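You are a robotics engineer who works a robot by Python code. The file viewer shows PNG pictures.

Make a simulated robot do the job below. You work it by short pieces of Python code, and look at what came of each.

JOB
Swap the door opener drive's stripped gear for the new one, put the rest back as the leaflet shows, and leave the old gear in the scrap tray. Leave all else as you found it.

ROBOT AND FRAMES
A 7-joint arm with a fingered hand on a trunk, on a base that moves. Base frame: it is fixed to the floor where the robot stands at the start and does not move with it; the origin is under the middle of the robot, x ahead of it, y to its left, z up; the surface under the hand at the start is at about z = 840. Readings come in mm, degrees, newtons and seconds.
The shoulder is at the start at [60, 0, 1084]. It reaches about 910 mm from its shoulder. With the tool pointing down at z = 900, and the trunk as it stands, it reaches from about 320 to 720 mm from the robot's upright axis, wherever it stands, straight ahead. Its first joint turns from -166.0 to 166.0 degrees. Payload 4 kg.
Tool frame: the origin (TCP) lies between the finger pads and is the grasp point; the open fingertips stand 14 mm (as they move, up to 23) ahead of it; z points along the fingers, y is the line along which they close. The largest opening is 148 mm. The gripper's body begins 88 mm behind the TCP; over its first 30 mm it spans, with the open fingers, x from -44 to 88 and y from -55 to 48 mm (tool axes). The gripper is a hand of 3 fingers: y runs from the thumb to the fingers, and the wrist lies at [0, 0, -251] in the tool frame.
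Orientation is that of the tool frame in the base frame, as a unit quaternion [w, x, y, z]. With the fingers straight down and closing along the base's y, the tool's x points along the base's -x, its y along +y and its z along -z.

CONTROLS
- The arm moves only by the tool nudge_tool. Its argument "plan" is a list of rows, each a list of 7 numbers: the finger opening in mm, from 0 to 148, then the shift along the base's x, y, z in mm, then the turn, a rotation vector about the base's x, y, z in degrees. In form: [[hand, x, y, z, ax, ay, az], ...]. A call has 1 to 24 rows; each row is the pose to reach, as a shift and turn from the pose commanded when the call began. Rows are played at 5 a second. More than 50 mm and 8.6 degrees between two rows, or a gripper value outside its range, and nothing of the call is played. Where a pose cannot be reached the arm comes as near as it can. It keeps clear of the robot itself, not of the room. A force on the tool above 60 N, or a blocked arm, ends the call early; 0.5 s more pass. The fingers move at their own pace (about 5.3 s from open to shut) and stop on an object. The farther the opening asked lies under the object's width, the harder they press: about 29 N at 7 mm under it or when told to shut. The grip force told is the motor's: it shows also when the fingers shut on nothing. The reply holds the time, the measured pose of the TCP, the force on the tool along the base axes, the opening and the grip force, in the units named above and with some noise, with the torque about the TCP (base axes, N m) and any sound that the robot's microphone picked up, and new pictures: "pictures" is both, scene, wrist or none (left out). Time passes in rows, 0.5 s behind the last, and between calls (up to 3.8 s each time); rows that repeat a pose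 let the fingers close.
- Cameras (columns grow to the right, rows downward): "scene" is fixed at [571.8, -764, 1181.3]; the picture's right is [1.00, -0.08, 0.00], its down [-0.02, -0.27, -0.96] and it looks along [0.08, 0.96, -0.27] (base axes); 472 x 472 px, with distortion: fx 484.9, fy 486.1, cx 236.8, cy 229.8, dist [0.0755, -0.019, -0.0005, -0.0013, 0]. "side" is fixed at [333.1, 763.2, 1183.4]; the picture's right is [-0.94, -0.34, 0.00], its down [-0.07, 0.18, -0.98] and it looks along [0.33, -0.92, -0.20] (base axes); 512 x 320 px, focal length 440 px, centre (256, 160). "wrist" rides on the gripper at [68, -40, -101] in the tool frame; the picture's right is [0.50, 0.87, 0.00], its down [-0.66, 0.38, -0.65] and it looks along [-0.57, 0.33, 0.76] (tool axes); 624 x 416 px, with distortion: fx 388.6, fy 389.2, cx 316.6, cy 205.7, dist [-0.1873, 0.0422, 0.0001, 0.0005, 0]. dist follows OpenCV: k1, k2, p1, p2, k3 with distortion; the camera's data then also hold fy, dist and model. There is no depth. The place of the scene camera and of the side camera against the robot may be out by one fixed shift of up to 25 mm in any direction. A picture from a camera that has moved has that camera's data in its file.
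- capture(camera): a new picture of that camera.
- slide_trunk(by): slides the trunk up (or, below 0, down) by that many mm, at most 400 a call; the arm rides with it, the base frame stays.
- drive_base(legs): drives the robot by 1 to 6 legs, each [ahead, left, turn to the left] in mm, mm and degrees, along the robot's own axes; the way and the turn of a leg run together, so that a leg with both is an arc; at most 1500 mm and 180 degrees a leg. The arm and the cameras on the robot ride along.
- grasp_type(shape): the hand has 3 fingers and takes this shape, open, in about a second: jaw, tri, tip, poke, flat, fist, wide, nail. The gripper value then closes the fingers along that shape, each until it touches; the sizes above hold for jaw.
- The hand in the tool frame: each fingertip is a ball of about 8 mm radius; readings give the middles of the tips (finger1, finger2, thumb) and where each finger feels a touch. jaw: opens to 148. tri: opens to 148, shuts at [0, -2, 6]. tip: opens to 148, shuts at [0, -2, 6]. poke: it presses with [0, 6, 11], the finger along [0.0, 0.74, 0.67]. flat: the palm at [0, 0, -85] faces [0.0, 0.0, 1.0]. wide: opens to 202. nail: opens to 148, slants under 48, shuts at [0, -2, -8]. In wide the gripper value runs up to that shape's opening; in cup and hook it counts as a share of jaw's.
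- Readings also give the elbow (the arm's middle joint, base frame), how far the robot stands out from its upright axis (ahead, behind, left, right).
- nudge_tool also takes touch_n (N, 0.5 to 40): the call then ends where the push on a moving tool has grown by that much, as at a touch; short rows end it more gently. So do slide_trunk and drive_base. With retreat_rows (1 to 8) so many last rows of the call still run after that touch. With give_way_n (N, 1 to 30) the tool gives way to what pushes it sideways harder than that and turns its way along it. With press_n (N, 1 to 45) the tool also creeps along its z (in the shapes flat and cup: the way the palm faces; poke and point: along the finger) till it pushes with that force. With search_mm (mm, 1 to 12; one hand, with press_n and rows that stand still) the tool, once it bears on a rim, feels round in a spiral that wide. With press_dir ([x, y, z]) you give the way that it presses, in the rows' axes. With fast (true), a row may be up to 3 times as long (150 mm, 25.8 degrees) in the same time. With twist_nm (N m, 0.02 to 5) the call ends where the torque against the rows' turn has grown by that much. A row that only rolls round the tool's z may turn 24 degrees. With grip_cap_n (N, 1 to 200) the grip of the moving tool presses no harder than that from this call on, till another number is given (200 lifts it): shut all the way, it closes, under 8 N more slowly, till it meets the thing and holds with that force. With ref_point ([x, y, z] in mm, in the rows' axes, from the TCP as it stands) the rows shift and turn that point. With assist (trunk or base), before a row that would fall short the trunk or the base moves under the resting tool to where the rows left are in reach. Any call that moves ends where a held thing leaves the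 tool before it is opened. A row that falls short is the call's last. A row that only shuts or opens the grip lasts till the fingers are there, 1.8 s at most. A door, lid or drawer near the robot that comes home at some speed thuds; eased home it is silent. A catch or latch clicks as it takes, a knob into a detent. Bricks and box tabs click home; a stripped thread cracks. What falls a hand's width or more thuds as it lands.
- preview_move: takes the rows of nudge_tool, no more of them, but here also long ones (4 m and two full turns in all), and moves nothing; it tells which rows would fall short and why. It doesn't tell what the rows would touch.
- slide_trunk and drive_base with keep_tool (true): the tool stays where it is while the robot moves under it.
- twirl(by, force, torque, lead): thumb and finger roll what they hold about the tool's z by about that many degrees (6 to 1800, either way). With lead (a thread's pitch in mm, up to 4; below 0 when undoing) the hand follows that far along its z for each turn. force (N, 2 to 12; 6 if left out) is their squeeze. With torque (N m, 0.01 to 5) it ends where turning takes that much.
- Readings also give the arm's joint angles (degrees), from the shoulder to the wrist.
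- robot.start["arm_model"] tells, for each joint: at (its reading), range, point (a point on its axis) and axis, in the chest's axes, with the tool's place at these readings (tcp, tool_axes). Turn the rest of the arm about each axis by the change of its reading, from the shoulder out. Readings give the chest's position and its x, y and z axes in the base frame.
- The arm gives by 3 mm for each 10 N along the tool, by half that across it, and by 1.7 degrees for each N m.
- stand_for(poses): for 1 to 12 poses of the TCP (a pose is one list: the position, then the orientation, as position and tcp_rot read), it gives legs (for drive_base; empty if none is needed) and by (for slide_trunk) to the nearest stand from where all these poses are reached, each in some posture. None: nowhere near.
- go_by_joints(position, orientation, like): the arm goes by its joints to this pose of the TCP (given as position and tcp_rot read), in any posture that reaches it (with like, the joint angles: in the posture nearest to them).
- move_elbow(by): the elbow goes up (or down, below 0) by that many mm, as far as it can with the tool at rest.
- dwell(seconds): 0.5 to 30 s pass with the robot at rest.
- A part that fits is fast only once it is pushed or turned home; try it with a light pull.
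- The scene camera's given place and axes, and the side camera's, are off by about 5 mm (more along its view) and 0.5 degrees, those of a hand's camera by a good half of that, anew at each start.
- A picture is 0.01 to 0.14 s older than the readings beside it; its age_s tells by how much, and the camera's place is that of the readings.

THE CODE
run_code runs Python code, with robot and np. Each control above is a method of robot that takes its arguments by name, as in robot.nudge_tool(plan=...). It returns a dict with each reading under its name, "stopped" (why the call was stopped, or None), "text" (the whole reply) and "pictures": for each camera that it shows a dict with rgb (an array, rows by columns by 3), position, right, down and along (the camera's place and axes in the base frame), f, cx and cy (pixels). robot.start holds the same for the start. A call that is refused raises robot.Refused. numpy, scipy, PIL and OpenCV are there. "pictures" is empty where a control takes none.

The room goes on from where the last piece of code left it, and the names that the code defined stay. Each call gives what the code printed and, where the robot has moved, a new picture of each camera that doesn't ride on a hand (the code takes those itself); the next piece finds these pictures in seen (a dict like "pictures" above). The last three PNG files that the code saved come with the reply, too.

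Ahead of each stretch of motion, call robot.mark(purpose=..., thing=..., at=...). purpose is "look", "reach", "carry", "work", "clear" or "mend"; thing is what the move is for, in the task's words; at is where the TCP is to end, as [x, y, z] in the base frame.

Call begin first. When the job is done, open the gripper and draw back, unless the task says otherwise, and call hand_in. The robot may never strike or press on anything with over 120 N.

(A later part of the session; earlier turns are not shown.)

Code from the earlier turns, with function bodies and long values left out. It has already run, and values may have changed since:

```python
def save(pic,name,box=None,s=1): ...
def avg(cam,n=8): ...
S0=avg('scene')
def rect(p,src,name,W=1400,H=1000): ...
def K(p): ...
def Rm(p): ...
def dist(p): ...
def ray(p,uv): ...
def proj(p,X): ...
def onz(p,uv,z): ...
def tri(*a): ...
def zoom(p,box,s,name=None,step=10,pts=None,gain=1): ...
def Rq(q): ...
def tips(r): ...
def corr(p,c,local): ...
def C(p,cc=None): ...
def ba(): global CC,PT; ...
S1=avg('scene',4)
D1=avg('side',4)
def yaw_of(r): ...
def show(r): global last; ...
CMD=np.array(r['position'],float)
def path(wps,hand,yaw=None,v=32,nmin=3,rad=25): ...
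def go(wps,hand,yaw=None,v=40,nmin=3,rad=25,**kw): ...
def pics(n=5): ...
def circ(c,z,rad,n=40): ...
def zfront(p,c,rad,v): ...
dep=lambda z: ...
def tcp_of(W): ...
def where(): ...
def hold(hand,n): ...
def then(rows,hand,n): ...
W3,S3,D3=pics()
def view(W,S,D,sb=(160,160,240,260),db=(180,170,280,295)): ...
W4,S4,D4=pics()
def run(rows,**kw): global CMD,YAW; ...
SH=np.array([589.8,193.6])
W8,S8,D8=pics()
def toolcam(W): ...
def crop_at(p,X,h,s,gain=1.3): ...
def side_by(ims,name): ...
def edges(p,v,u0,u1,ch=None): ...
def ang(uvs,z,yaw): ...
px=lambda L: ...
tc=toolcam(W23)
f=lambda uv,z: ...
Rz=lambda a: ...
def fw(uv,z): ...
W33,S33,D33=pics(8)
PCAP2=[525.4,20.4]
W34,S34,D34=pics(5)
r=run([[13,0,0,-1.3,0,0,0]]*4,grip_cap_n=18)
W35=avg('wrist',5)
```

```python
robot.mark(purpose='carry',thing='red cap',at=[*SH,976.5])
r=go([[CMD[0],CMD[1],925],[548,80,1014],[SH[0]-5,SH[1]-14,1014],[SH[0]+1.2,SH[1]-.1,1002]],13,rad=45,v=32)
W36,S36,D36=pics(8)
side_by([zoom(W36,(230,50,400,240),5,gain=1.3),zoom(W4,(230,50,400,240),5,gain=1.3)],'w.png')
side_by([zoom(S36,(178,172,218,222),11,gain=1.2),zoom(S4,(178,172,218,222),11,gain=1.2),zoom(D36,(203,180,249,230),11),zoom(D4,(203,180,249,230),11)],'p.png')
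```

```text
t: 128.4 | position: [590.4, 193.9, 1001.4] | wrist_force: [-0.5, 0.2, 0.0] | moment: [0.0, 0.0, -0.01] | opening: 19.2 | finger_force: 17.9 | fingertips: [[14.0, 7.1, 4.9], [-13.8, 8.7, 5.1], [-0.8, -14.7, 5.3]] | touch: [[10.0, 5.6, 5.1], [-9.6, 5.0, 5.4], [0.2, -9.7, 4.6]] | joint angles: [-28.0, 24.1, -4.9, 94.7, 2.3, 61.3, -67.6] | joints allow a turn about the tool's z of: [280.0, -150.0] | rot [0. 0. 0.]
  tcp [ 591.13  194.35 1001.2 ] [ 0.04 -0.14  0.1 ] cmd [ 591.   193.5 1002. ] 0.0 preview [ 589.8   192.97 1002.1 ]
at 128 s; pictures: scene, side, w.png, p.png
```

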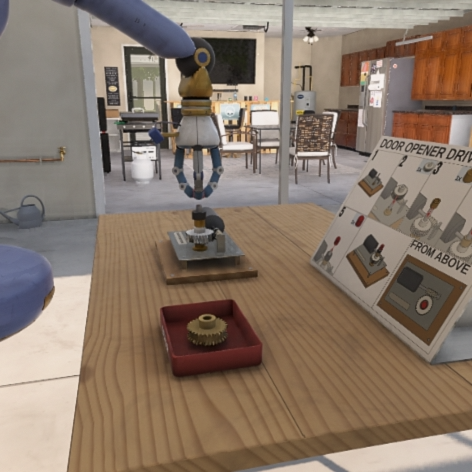

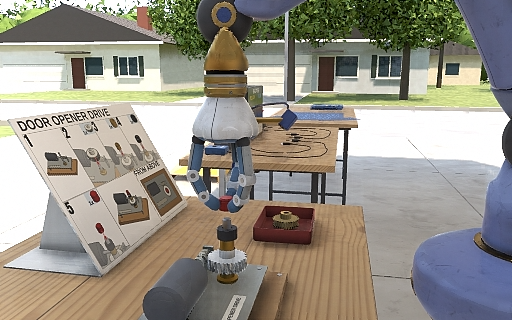

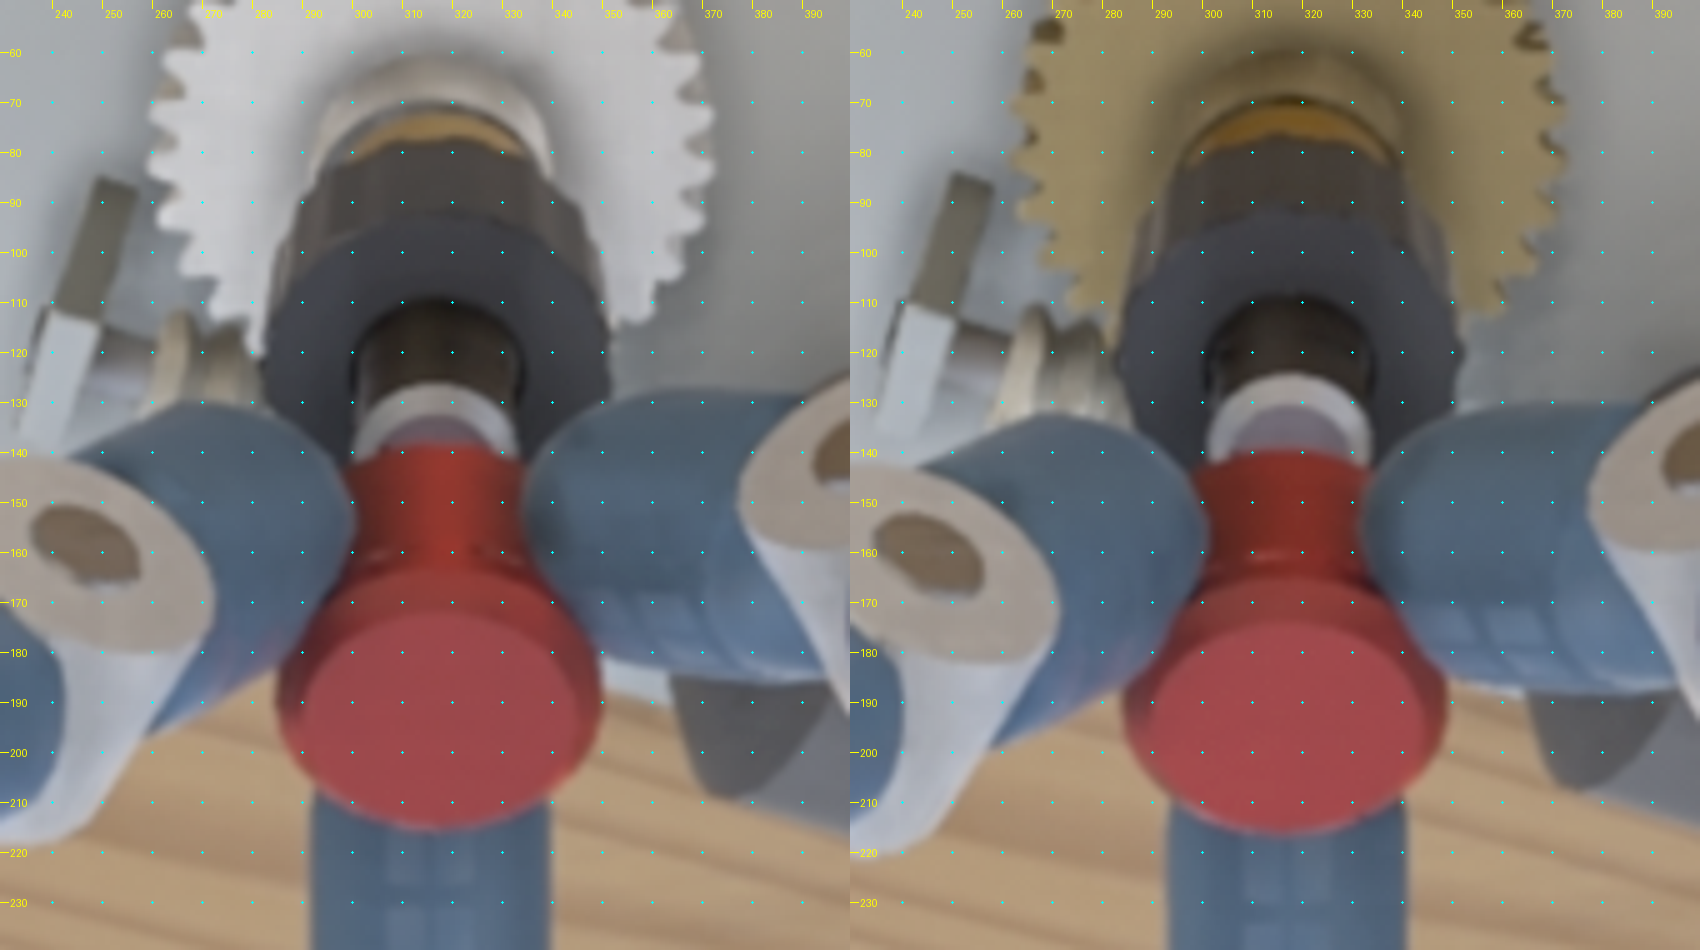

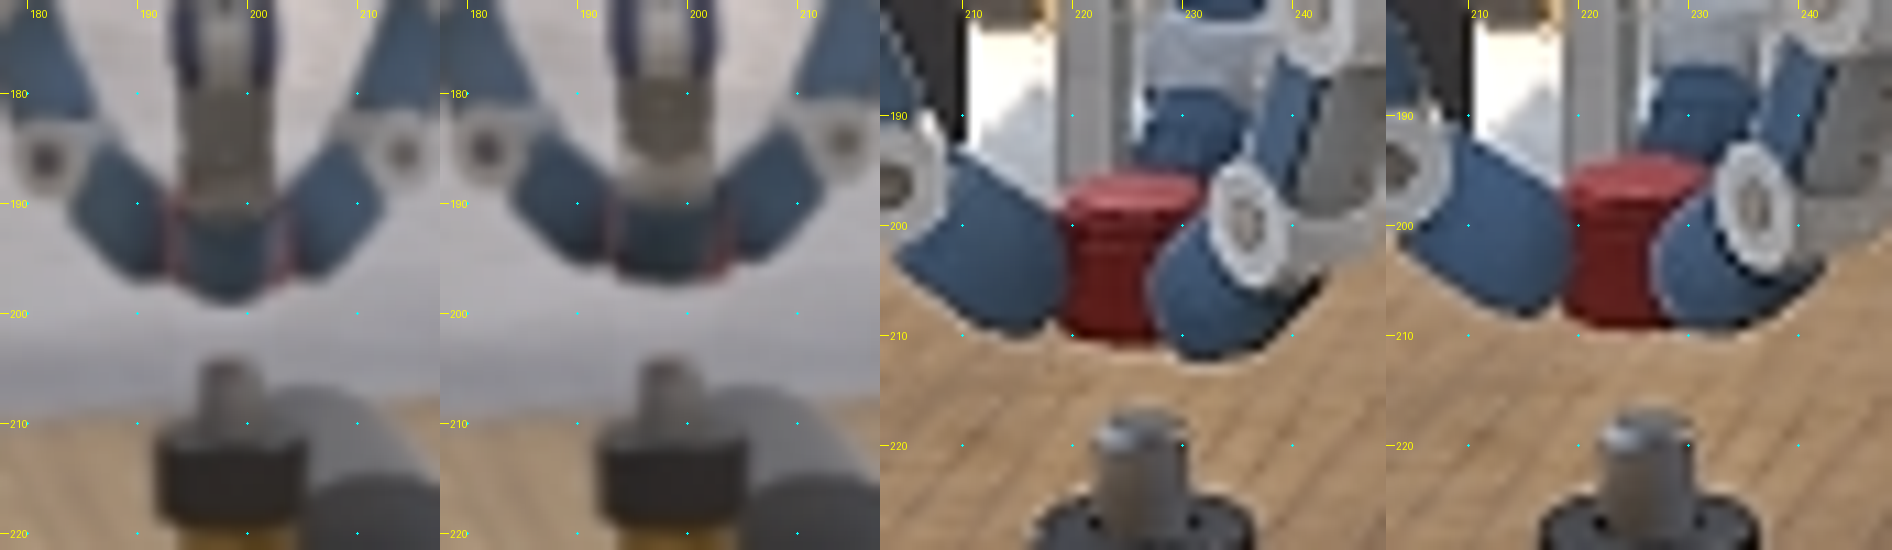

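```python
r=run([[13,0,0,-z,0,0,0] for z in (4,8,10.5,12.5,14.5,16.5,18.5,20.5,22,23.5,25,26.5,28,29)],touch_n=4)
W37,S37,D37=pics(8)
side_by([zoom(W37,(230,50,400,240),5,gain=1.3),zoom(W3,(230,50,400,240),5,gain=1.3)],'w.png')
side_by([zoom(S37,(178,185,218,235),11,gain=1.2),zoom(S3,(178,185,218,235),11,gain=1.2),zoom(D37,(203,200,249,250),11),zoom(D3,(203,200,249,250),11)],'p.png')
```

```text
t: 131.9 | position: [590.7, 192.7, 975.2] | wrist_force: [-0.2, -0.5, 2.3] | moment: [-0.02, 0.01, -0.01] | opening: 19.2 | finger_force: 17.3 | fingertips: [[14.3, 6.4, 4.8], [-13.8, 8.7, 5.1], [-0.8, -14.7, 5.3]] | touch: [[10.1, 5.0, 5.4], [-9.4, 6.6, 5.1], [-0.3, -10.3, 4.7]] | joint angles: [-29.4, 25.9, -6.8, 96.8, 3.6, 57.4, -68.6] | joints allow a turn about the tool's z of: [280.0, -150.0] | stopped in row 14: the force on the tool changed by as much as was asked; the commanded pose now lies on the row's line, as far along as the tool got | rot [0. 0. 0.]
  STOP: stopped in row 14: the force on the tool changed by as much as was asked; the commanded pose now lies on the row's line, as far along as the tool got
  tcp [590.63 193.29 975.67] [ 0.15 -0.12 -0.07] cmd [591.   193.5  975.67] 0.0 preview [589.9  192.87 975.07]
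at 132 s; pictures: scene, side, w.png, p.png
```

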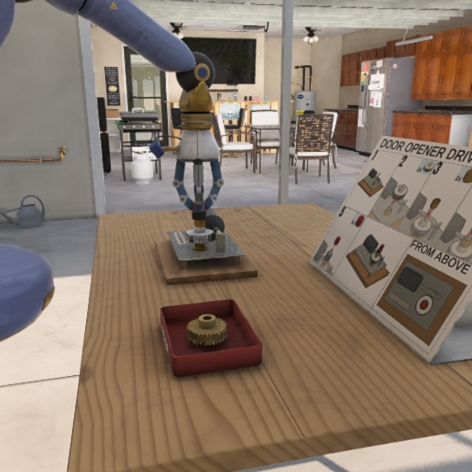

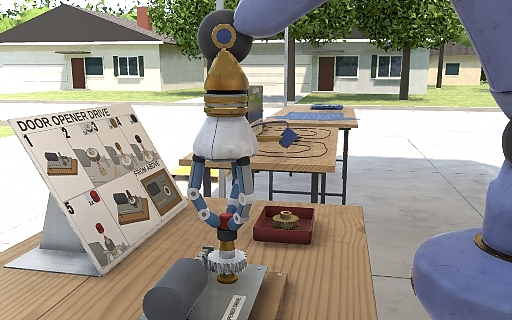

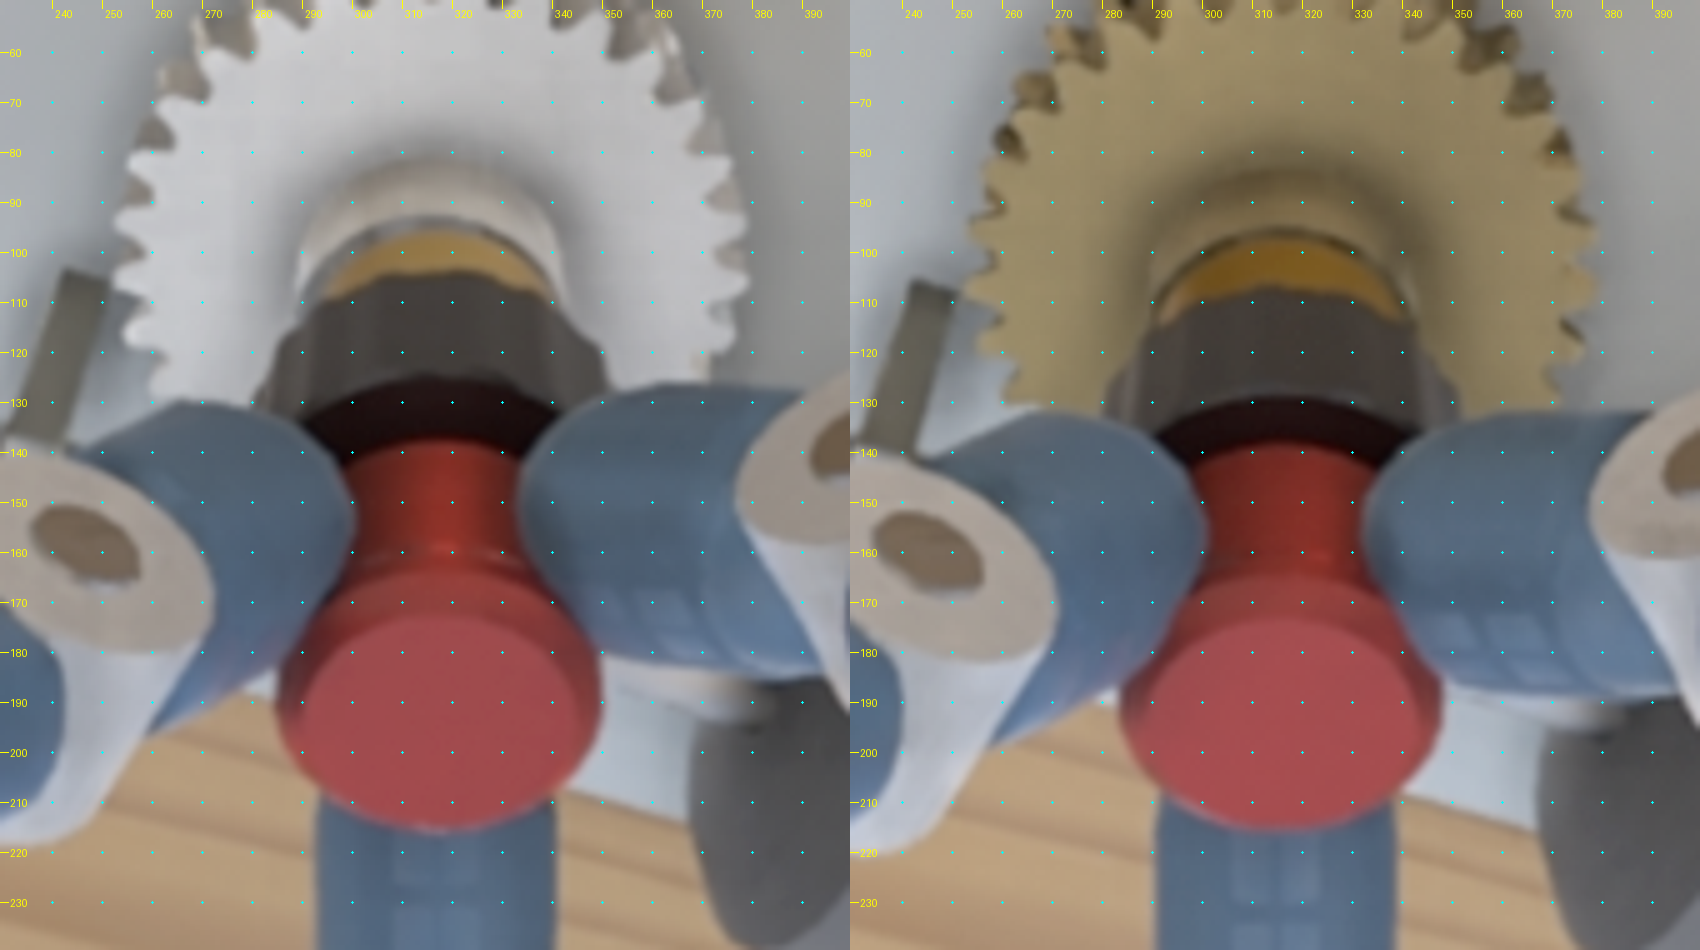

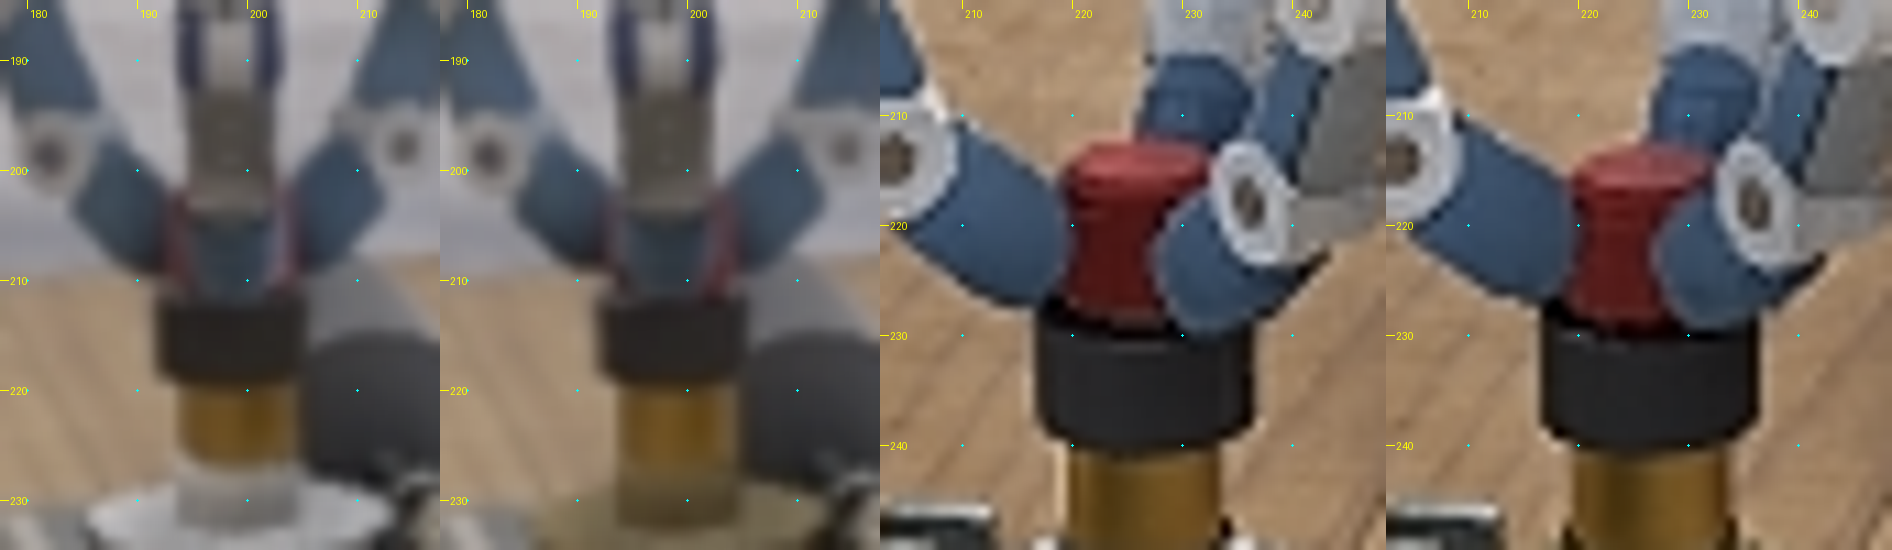

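```python
robot.mark(purpose='work',thing='red cap',at=[590.5,193.4,974])
r=run([[13,0,0,-z,0,0,0] for z in (.5,1.2,2,3,4,5,6,7)],touch_n=18,grip_cap_n=29)
W38,S38,D38=pics(8)
side_by([zoom(W38,(230,50,400,240),5,gain=1.3),zoom(W3,(230,50,400,240),5,gain=1.3)],'w.png')
side_by([zoom(S38,(178,185,218,235),11,gain=1.2),zoom(S3,(178,185,218,235),11,gain=1.2),zoom(D38,(203,200,249,250),11),zoom(D3,(203,200,249,250),11)],'p.png')
```

```text
t: 133.7 | position: [589.4, 193.3, 974.3] | wrist_force: [-0.3, -0.2, 14.0] | moment: [0.06, 0.07, -0.01] | opening: 19.9 | finger_force: 28.3 | fingertips: [[12.7, 7.9, 4.1], [-14.4, 8.4, 4.6], [-0.3, -14.0, 4.4]] | touch: [[9.5, 5.2, 6.1], [-9.4, 6.5, 4.5], [0.0, -10.7, 4.1]] | joint angles: [-29.3, 26.1, -6.7, 97.1, 3.6, 56.8, -68.7] | joints allow a turn about the tool's z of: [280.0, -150.0] | heard: snap | rot [ 0.23 -0.23  0.  ]
  tcp [590.05 193.28 973.98] [ 0.21 -0.17 -0.01] cmd [591.   193.5  968.67] 0.0 preview [589.65 192.88 968.36]
at 134 s; pictures: scene, side, w.png, p.png
```

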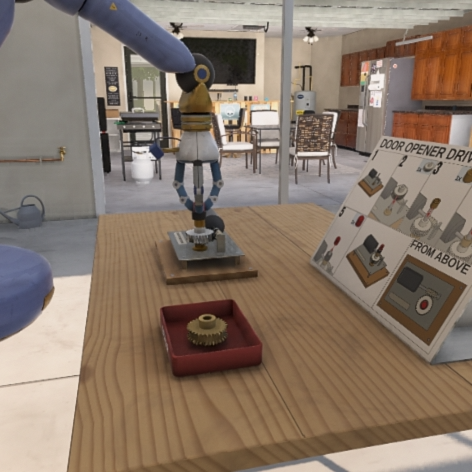

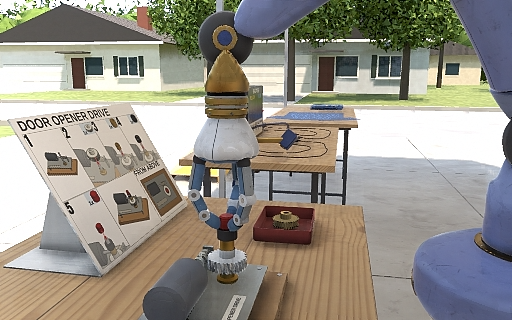

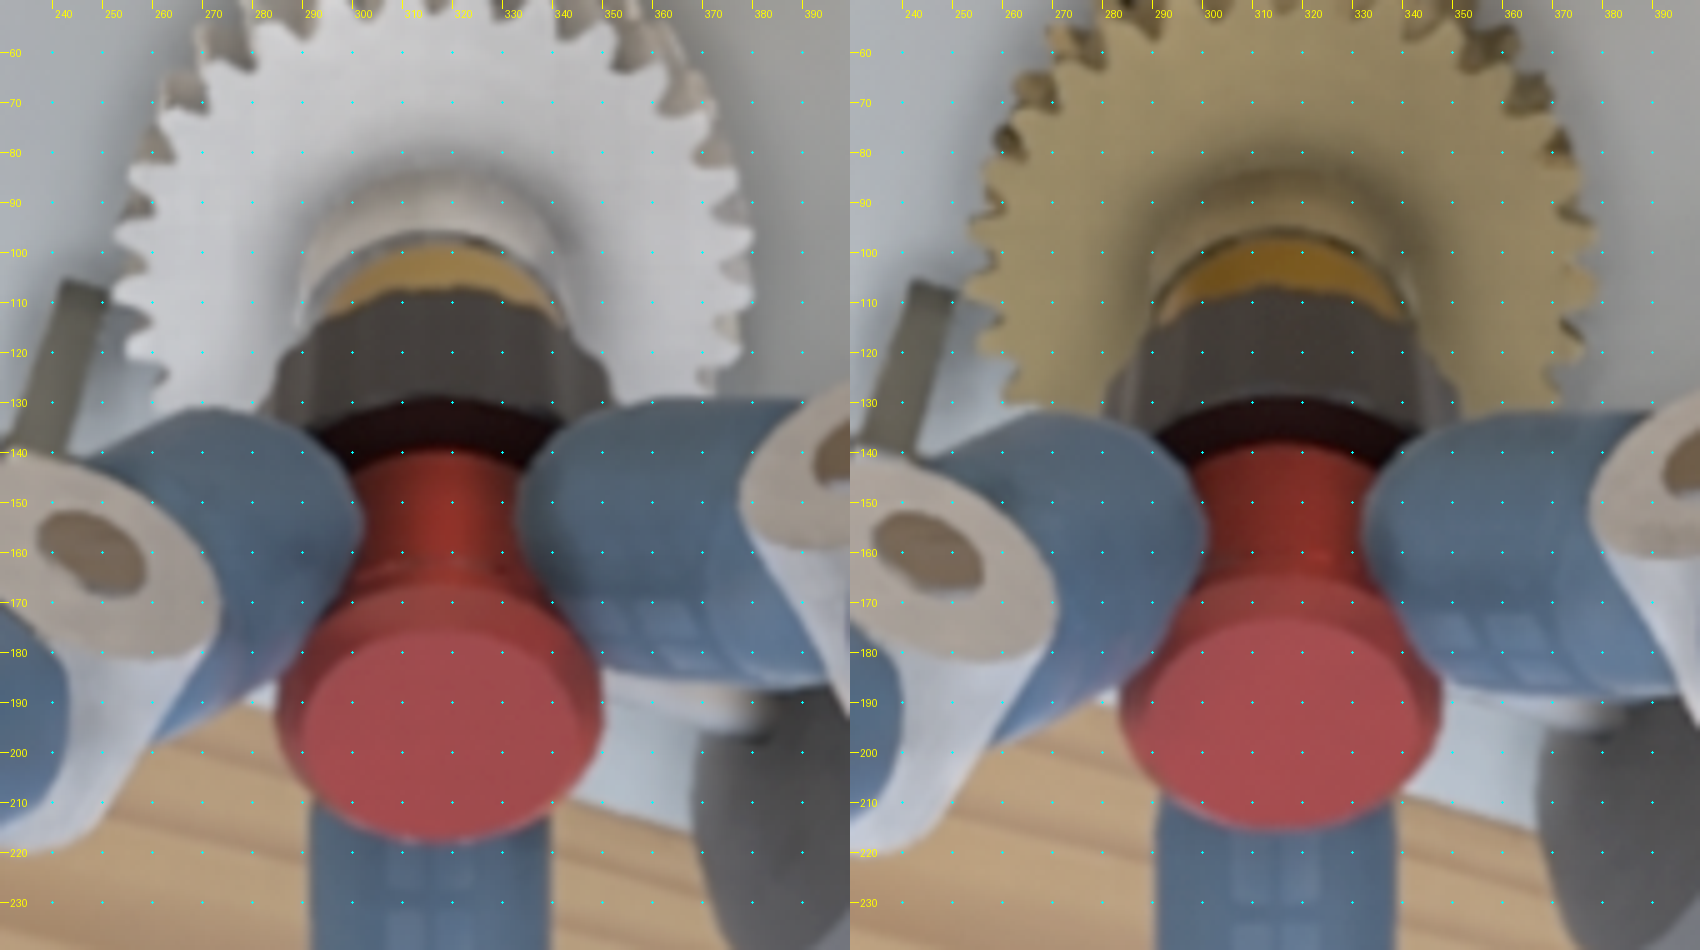

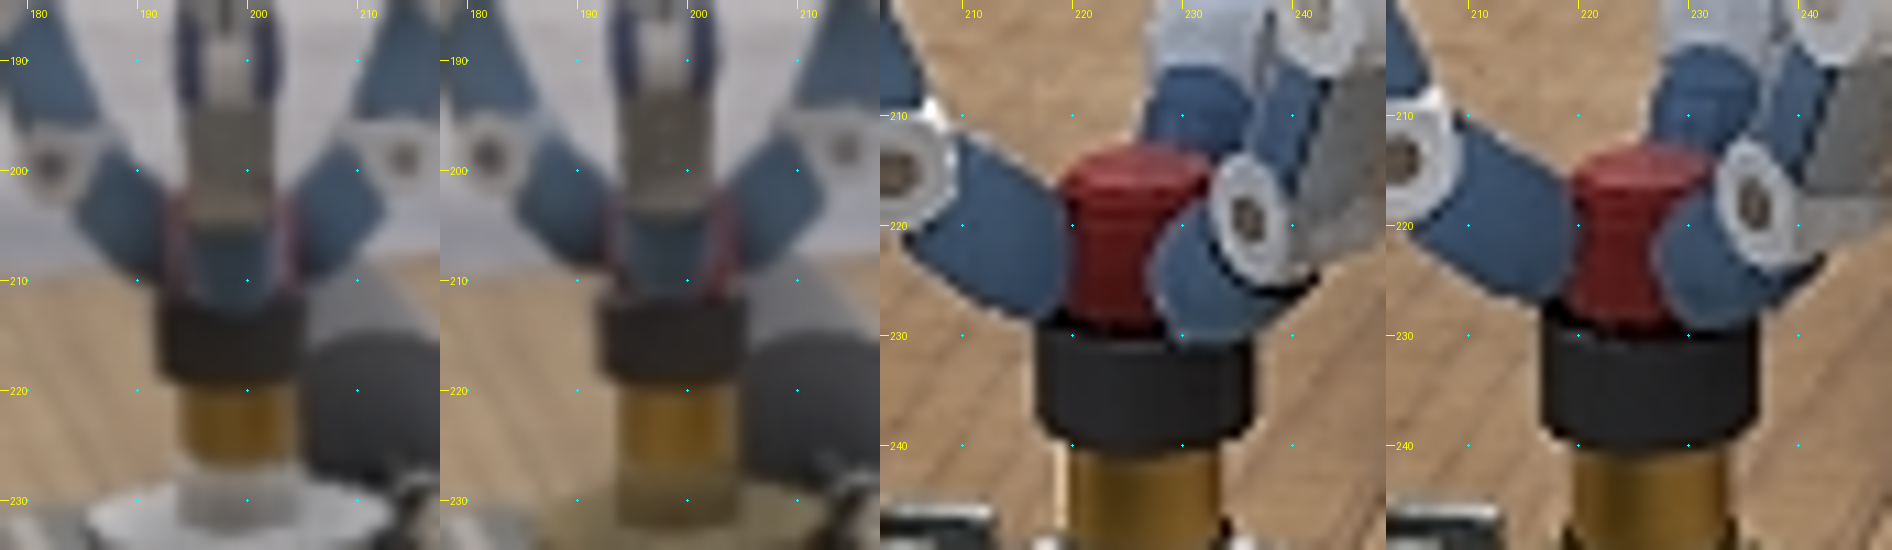

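```python
robot.mark(purpose='work',thing='red cap',at=[590.5,193.4,976])
r=run([[13,0,0,z,0,0,0] for z in (3,5.5,7,7.6,7.6,7.6)])
```

```text
t: 135.0 | position: [590.6, 193.9, 973.5] | wrist_force: [-0.5, -0.3, -2.3] | mean force: [-0.03, -0.28, -2.33] | moment: [-0.03, 0.03, 0.01] | opening: 19.9 | finger_force: 28.3 | fingertips: [[12.3, 7.7, 5.6], [-13.4, 7.5, 5.8], [-0.1, -15.3, 3.4]] | touch: [[9.1, 4.2, 5.1], [-10.0, 5.5, 5.2], [-0.5, -10.1, 4.0]] | joint angles: [-29.3, 26.0, -6.6, 97.0, 3.5, 57.2, -68.6] | joints allow a turn about the tool's z of: [280.0, -150.0] | rot [0.11 0.   0.  ]
  tcp [590.82 193.52 974.41] [ 0.15 -0.1   0.06] cmd [591.   193.5  976.27] 0.0 preview [589.93 193.36 976.27]
at 135 s; pictures: scene, side
```

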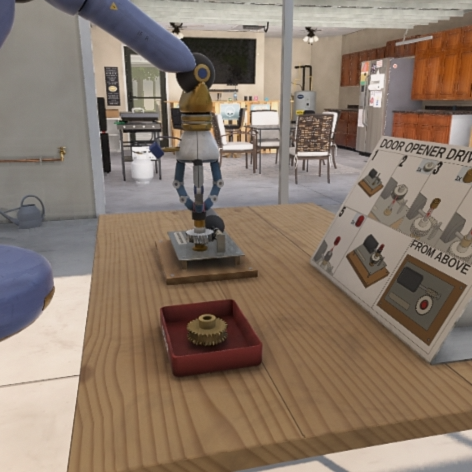

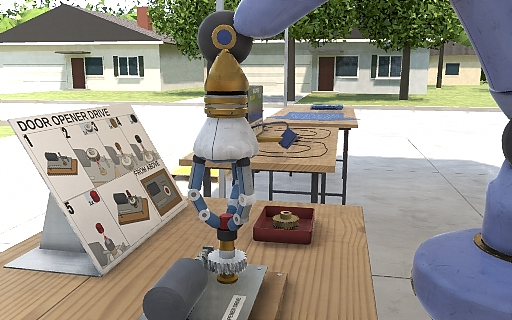

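```python
robot.mark(purpose='clear',thing='red cap',at=[500,110,1110])
r=run([[44,0,0,-.8,0,0,0]]*4)
assert 'touch' not in r or not any(isinstance(t,list) for t in r['touch'])
r=go([[CMD[0],CMD[1],1050],[500,110,1110]],90,rad=35,v=28)
W39,S39,D39=pics(10)
zoom(W39,(0,0,624,416),3,'w.png',50)
side_by([zoom(S39,(178,195,218,260),11,gain=1.2),zoom(S1,(178,195,218,260),11,gain=1.2),zoom(D39,(203,208,249,288),11),zoom(D1,(203,208,249,288),11)],'p.png')
side_by([zoom(S39,(140,130,472,420),3,step=50).resize((930,812)),zoom(S0,(140,130,472,420),3,step=50).resize((930,812))],'f.png')
```

```text
t: 137.0 | position: [590.7, 194.1, 974.0] | wrist_force: [0.0, 0.8, -0.4] | mean force: [0.19, 0.06, -0.18] | moment: [0.0, -0.01, 0.0] | opening: 43.9 | finger_force: 0.0 | fingertips: [[24.6, 14.9, 5.9], [-25.0, 15.9, 5.8], [0.1, -30.0, 6.5]] | joint angles: [-29.3, 26.0, -6.6, 96.9, 3.5, 57.2, -68.6] | joints allow a turn about the tool's z of: [280.0, -150.0] | rot [0.11 0.   0.  ]
  tcp [590.89 193.73 974.89] [ 0.17 -0.13  0.06] cmd [591.   193.5  975.47] 0.0 preview [589.9  192.72 975.07]
t: 139.5 | position: [499.4, 108.1, 1109.3] | wrist_force: [0.2, 0.8, 0.3] | moment: [0.01, -0.01, -0.01] | opening: 89.5 | finger_force: 0.0 | fingertips: [[45.9, 26.2, 5.8], [-45.7, 26.5, 6.0], [0.5, -53.7, 5.9]] | joint angles: [-25.9, -0.2, -8.1, 107.2, 0.1, 72.8, -72.2] | joints allow a turn about the tool's z of: [240.0, -100.0] | rot [ 0.11 -0.11  0.  ]
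  tcp [ 499.35  108.97 1109.35] [ 0.12 -0.18  0.03] cmd [ 500.  110. 1110.] 0.0 preview [ 499.22  109.99 1108.9 ]
at 140 s; pictures: scene, side, w.png, p.png, f.png
```

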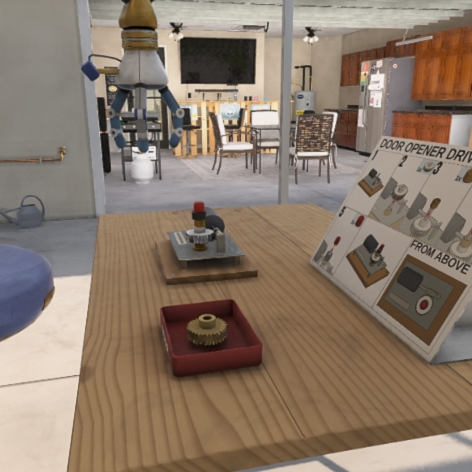

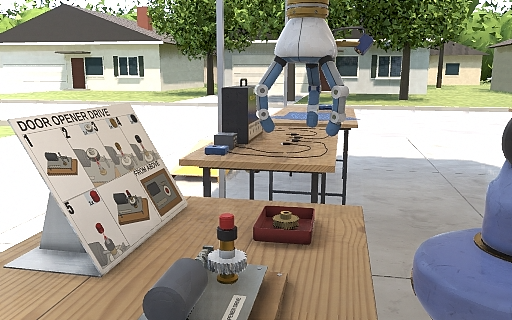

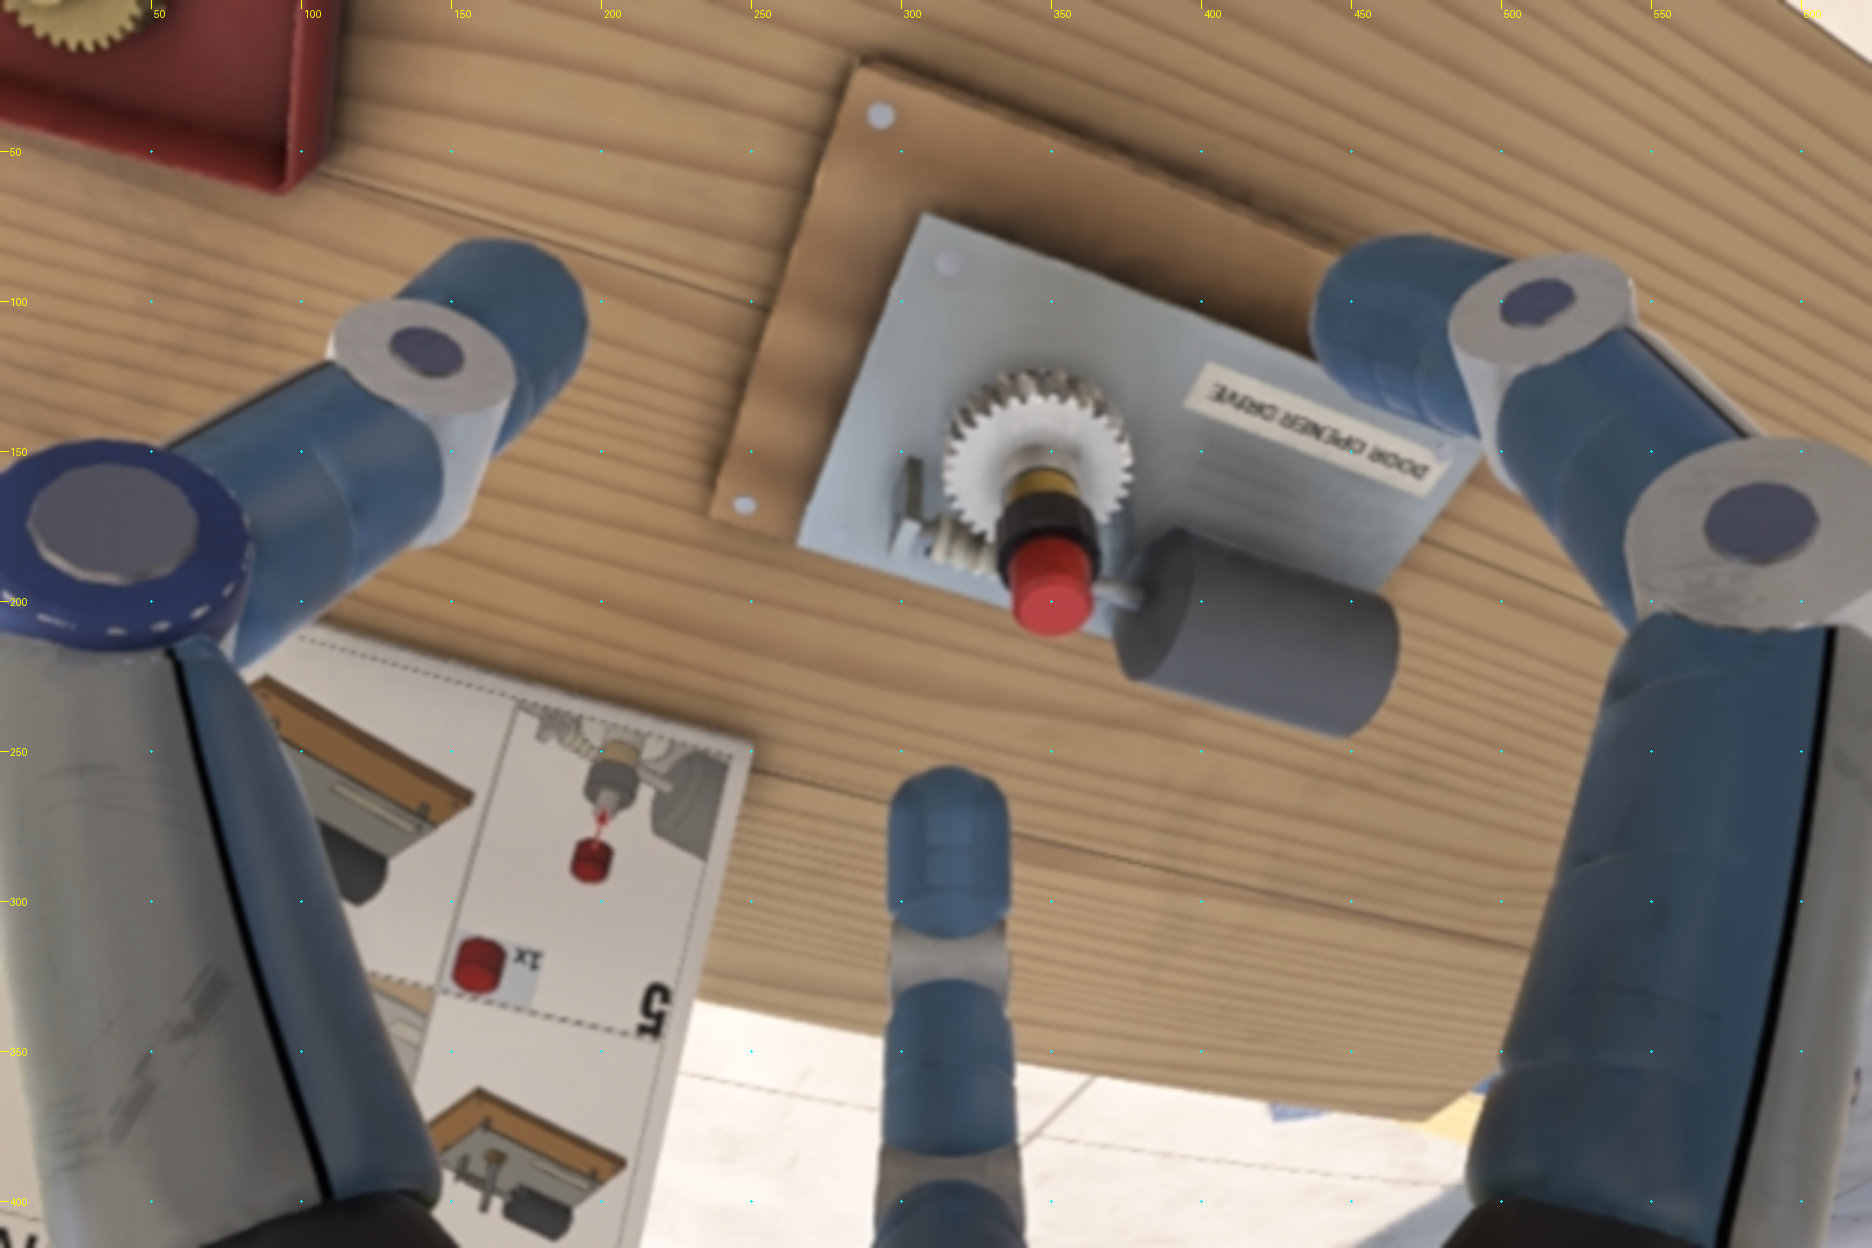

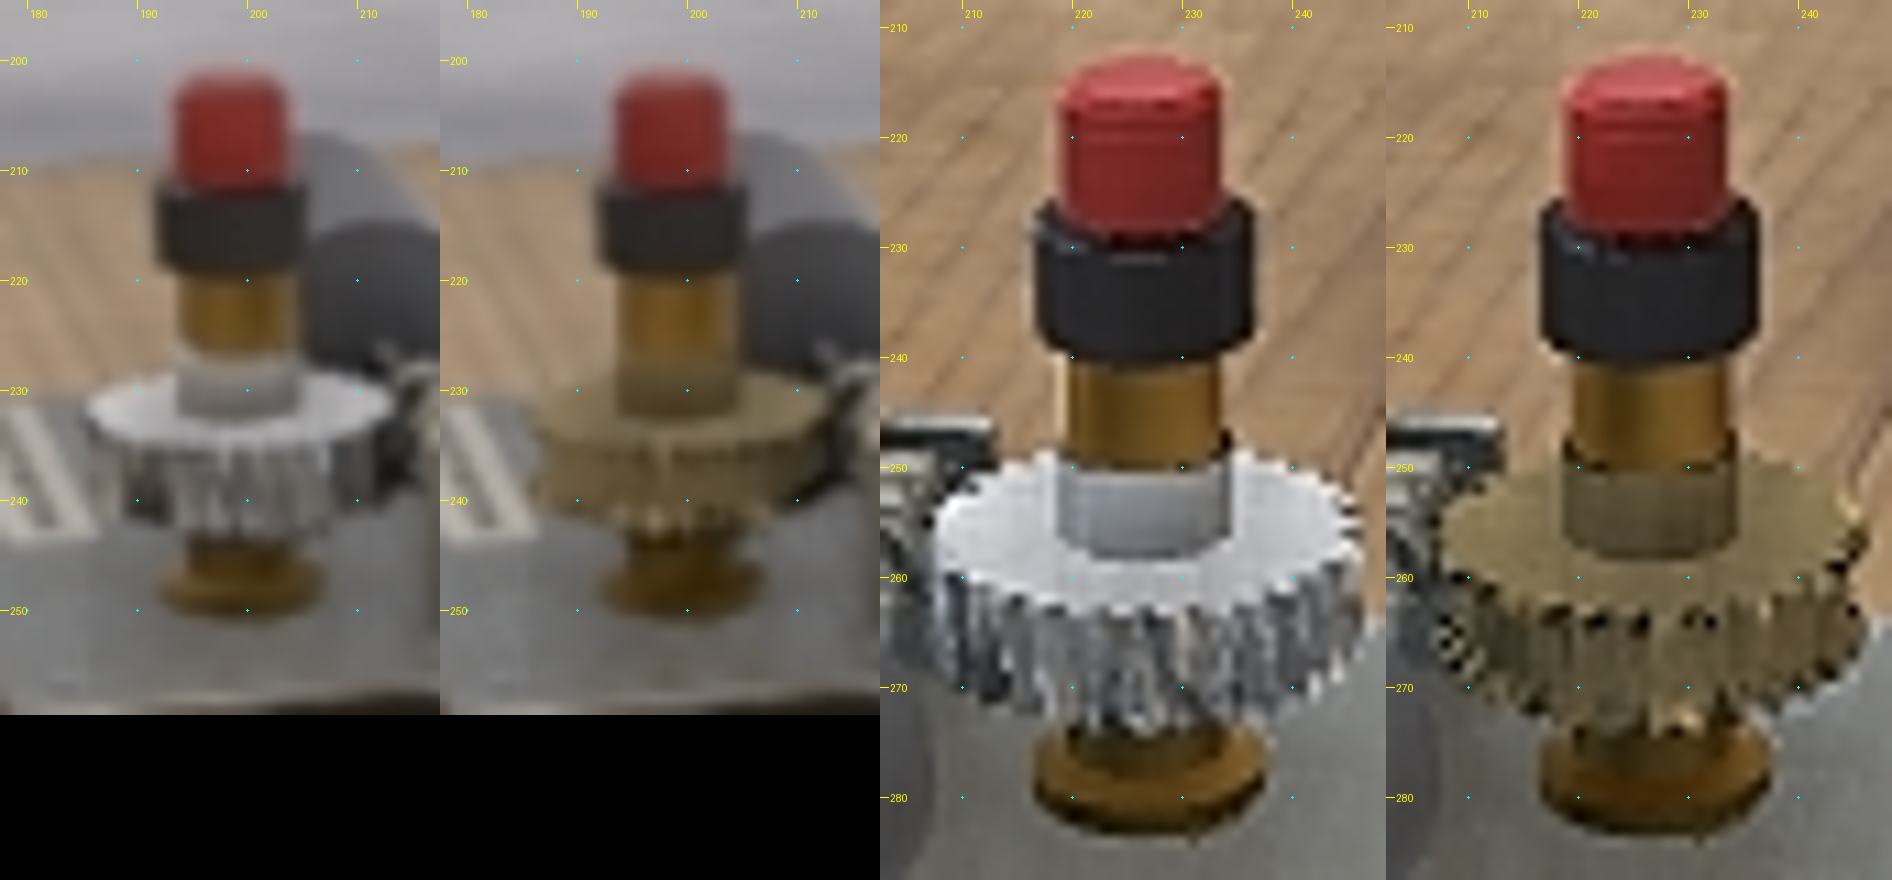

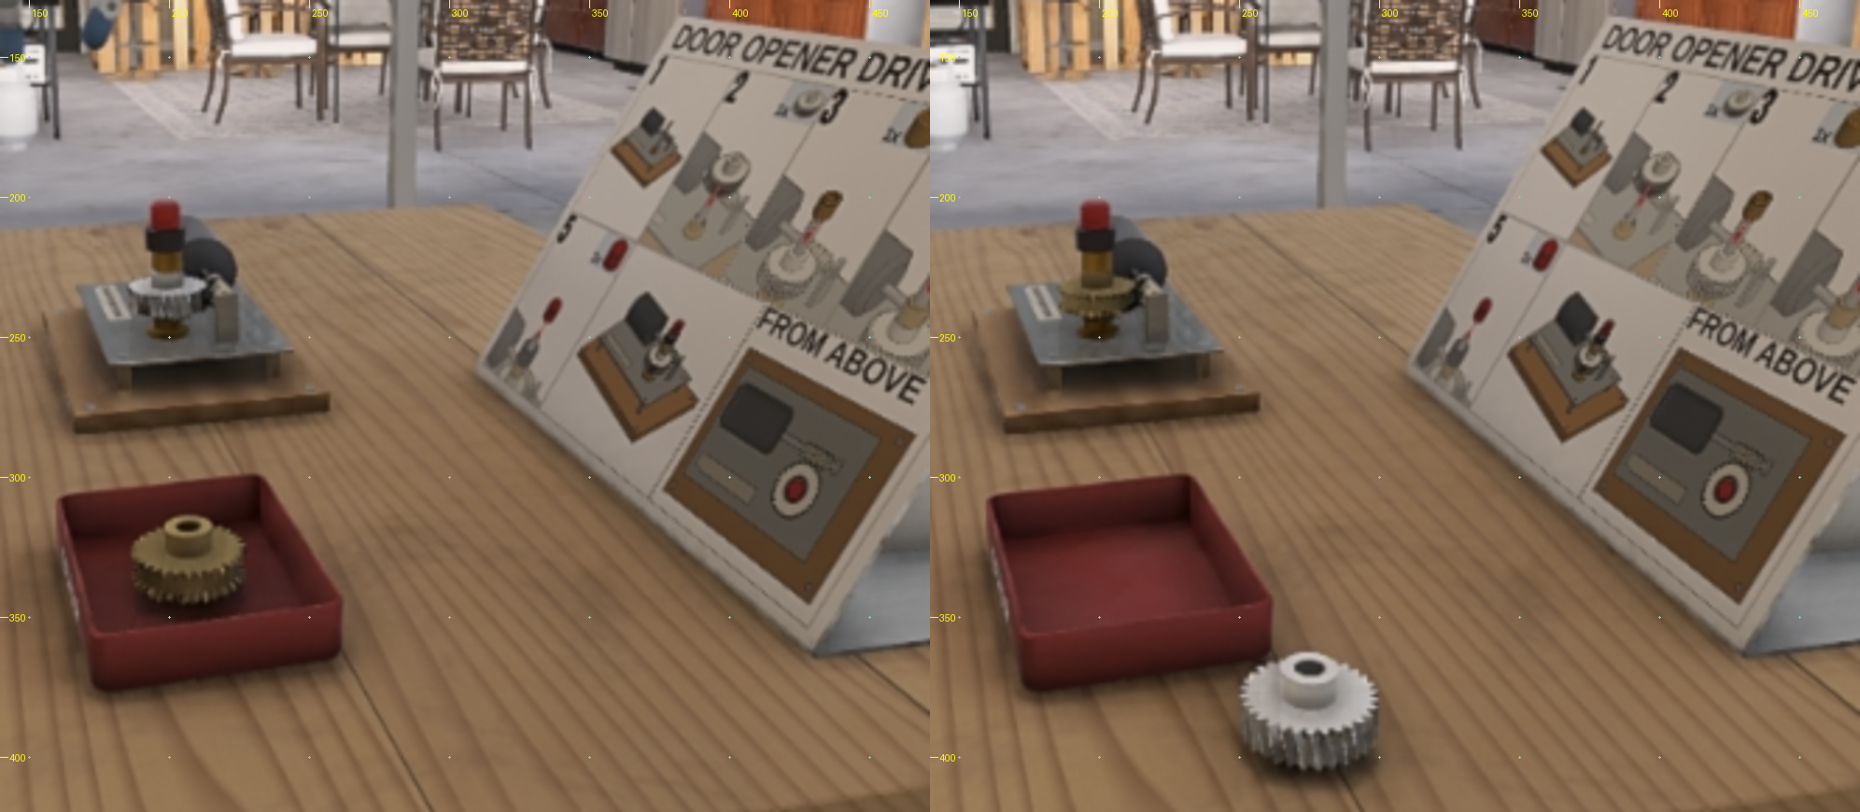

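Request:
hand_in()

```text
Handed in.
```

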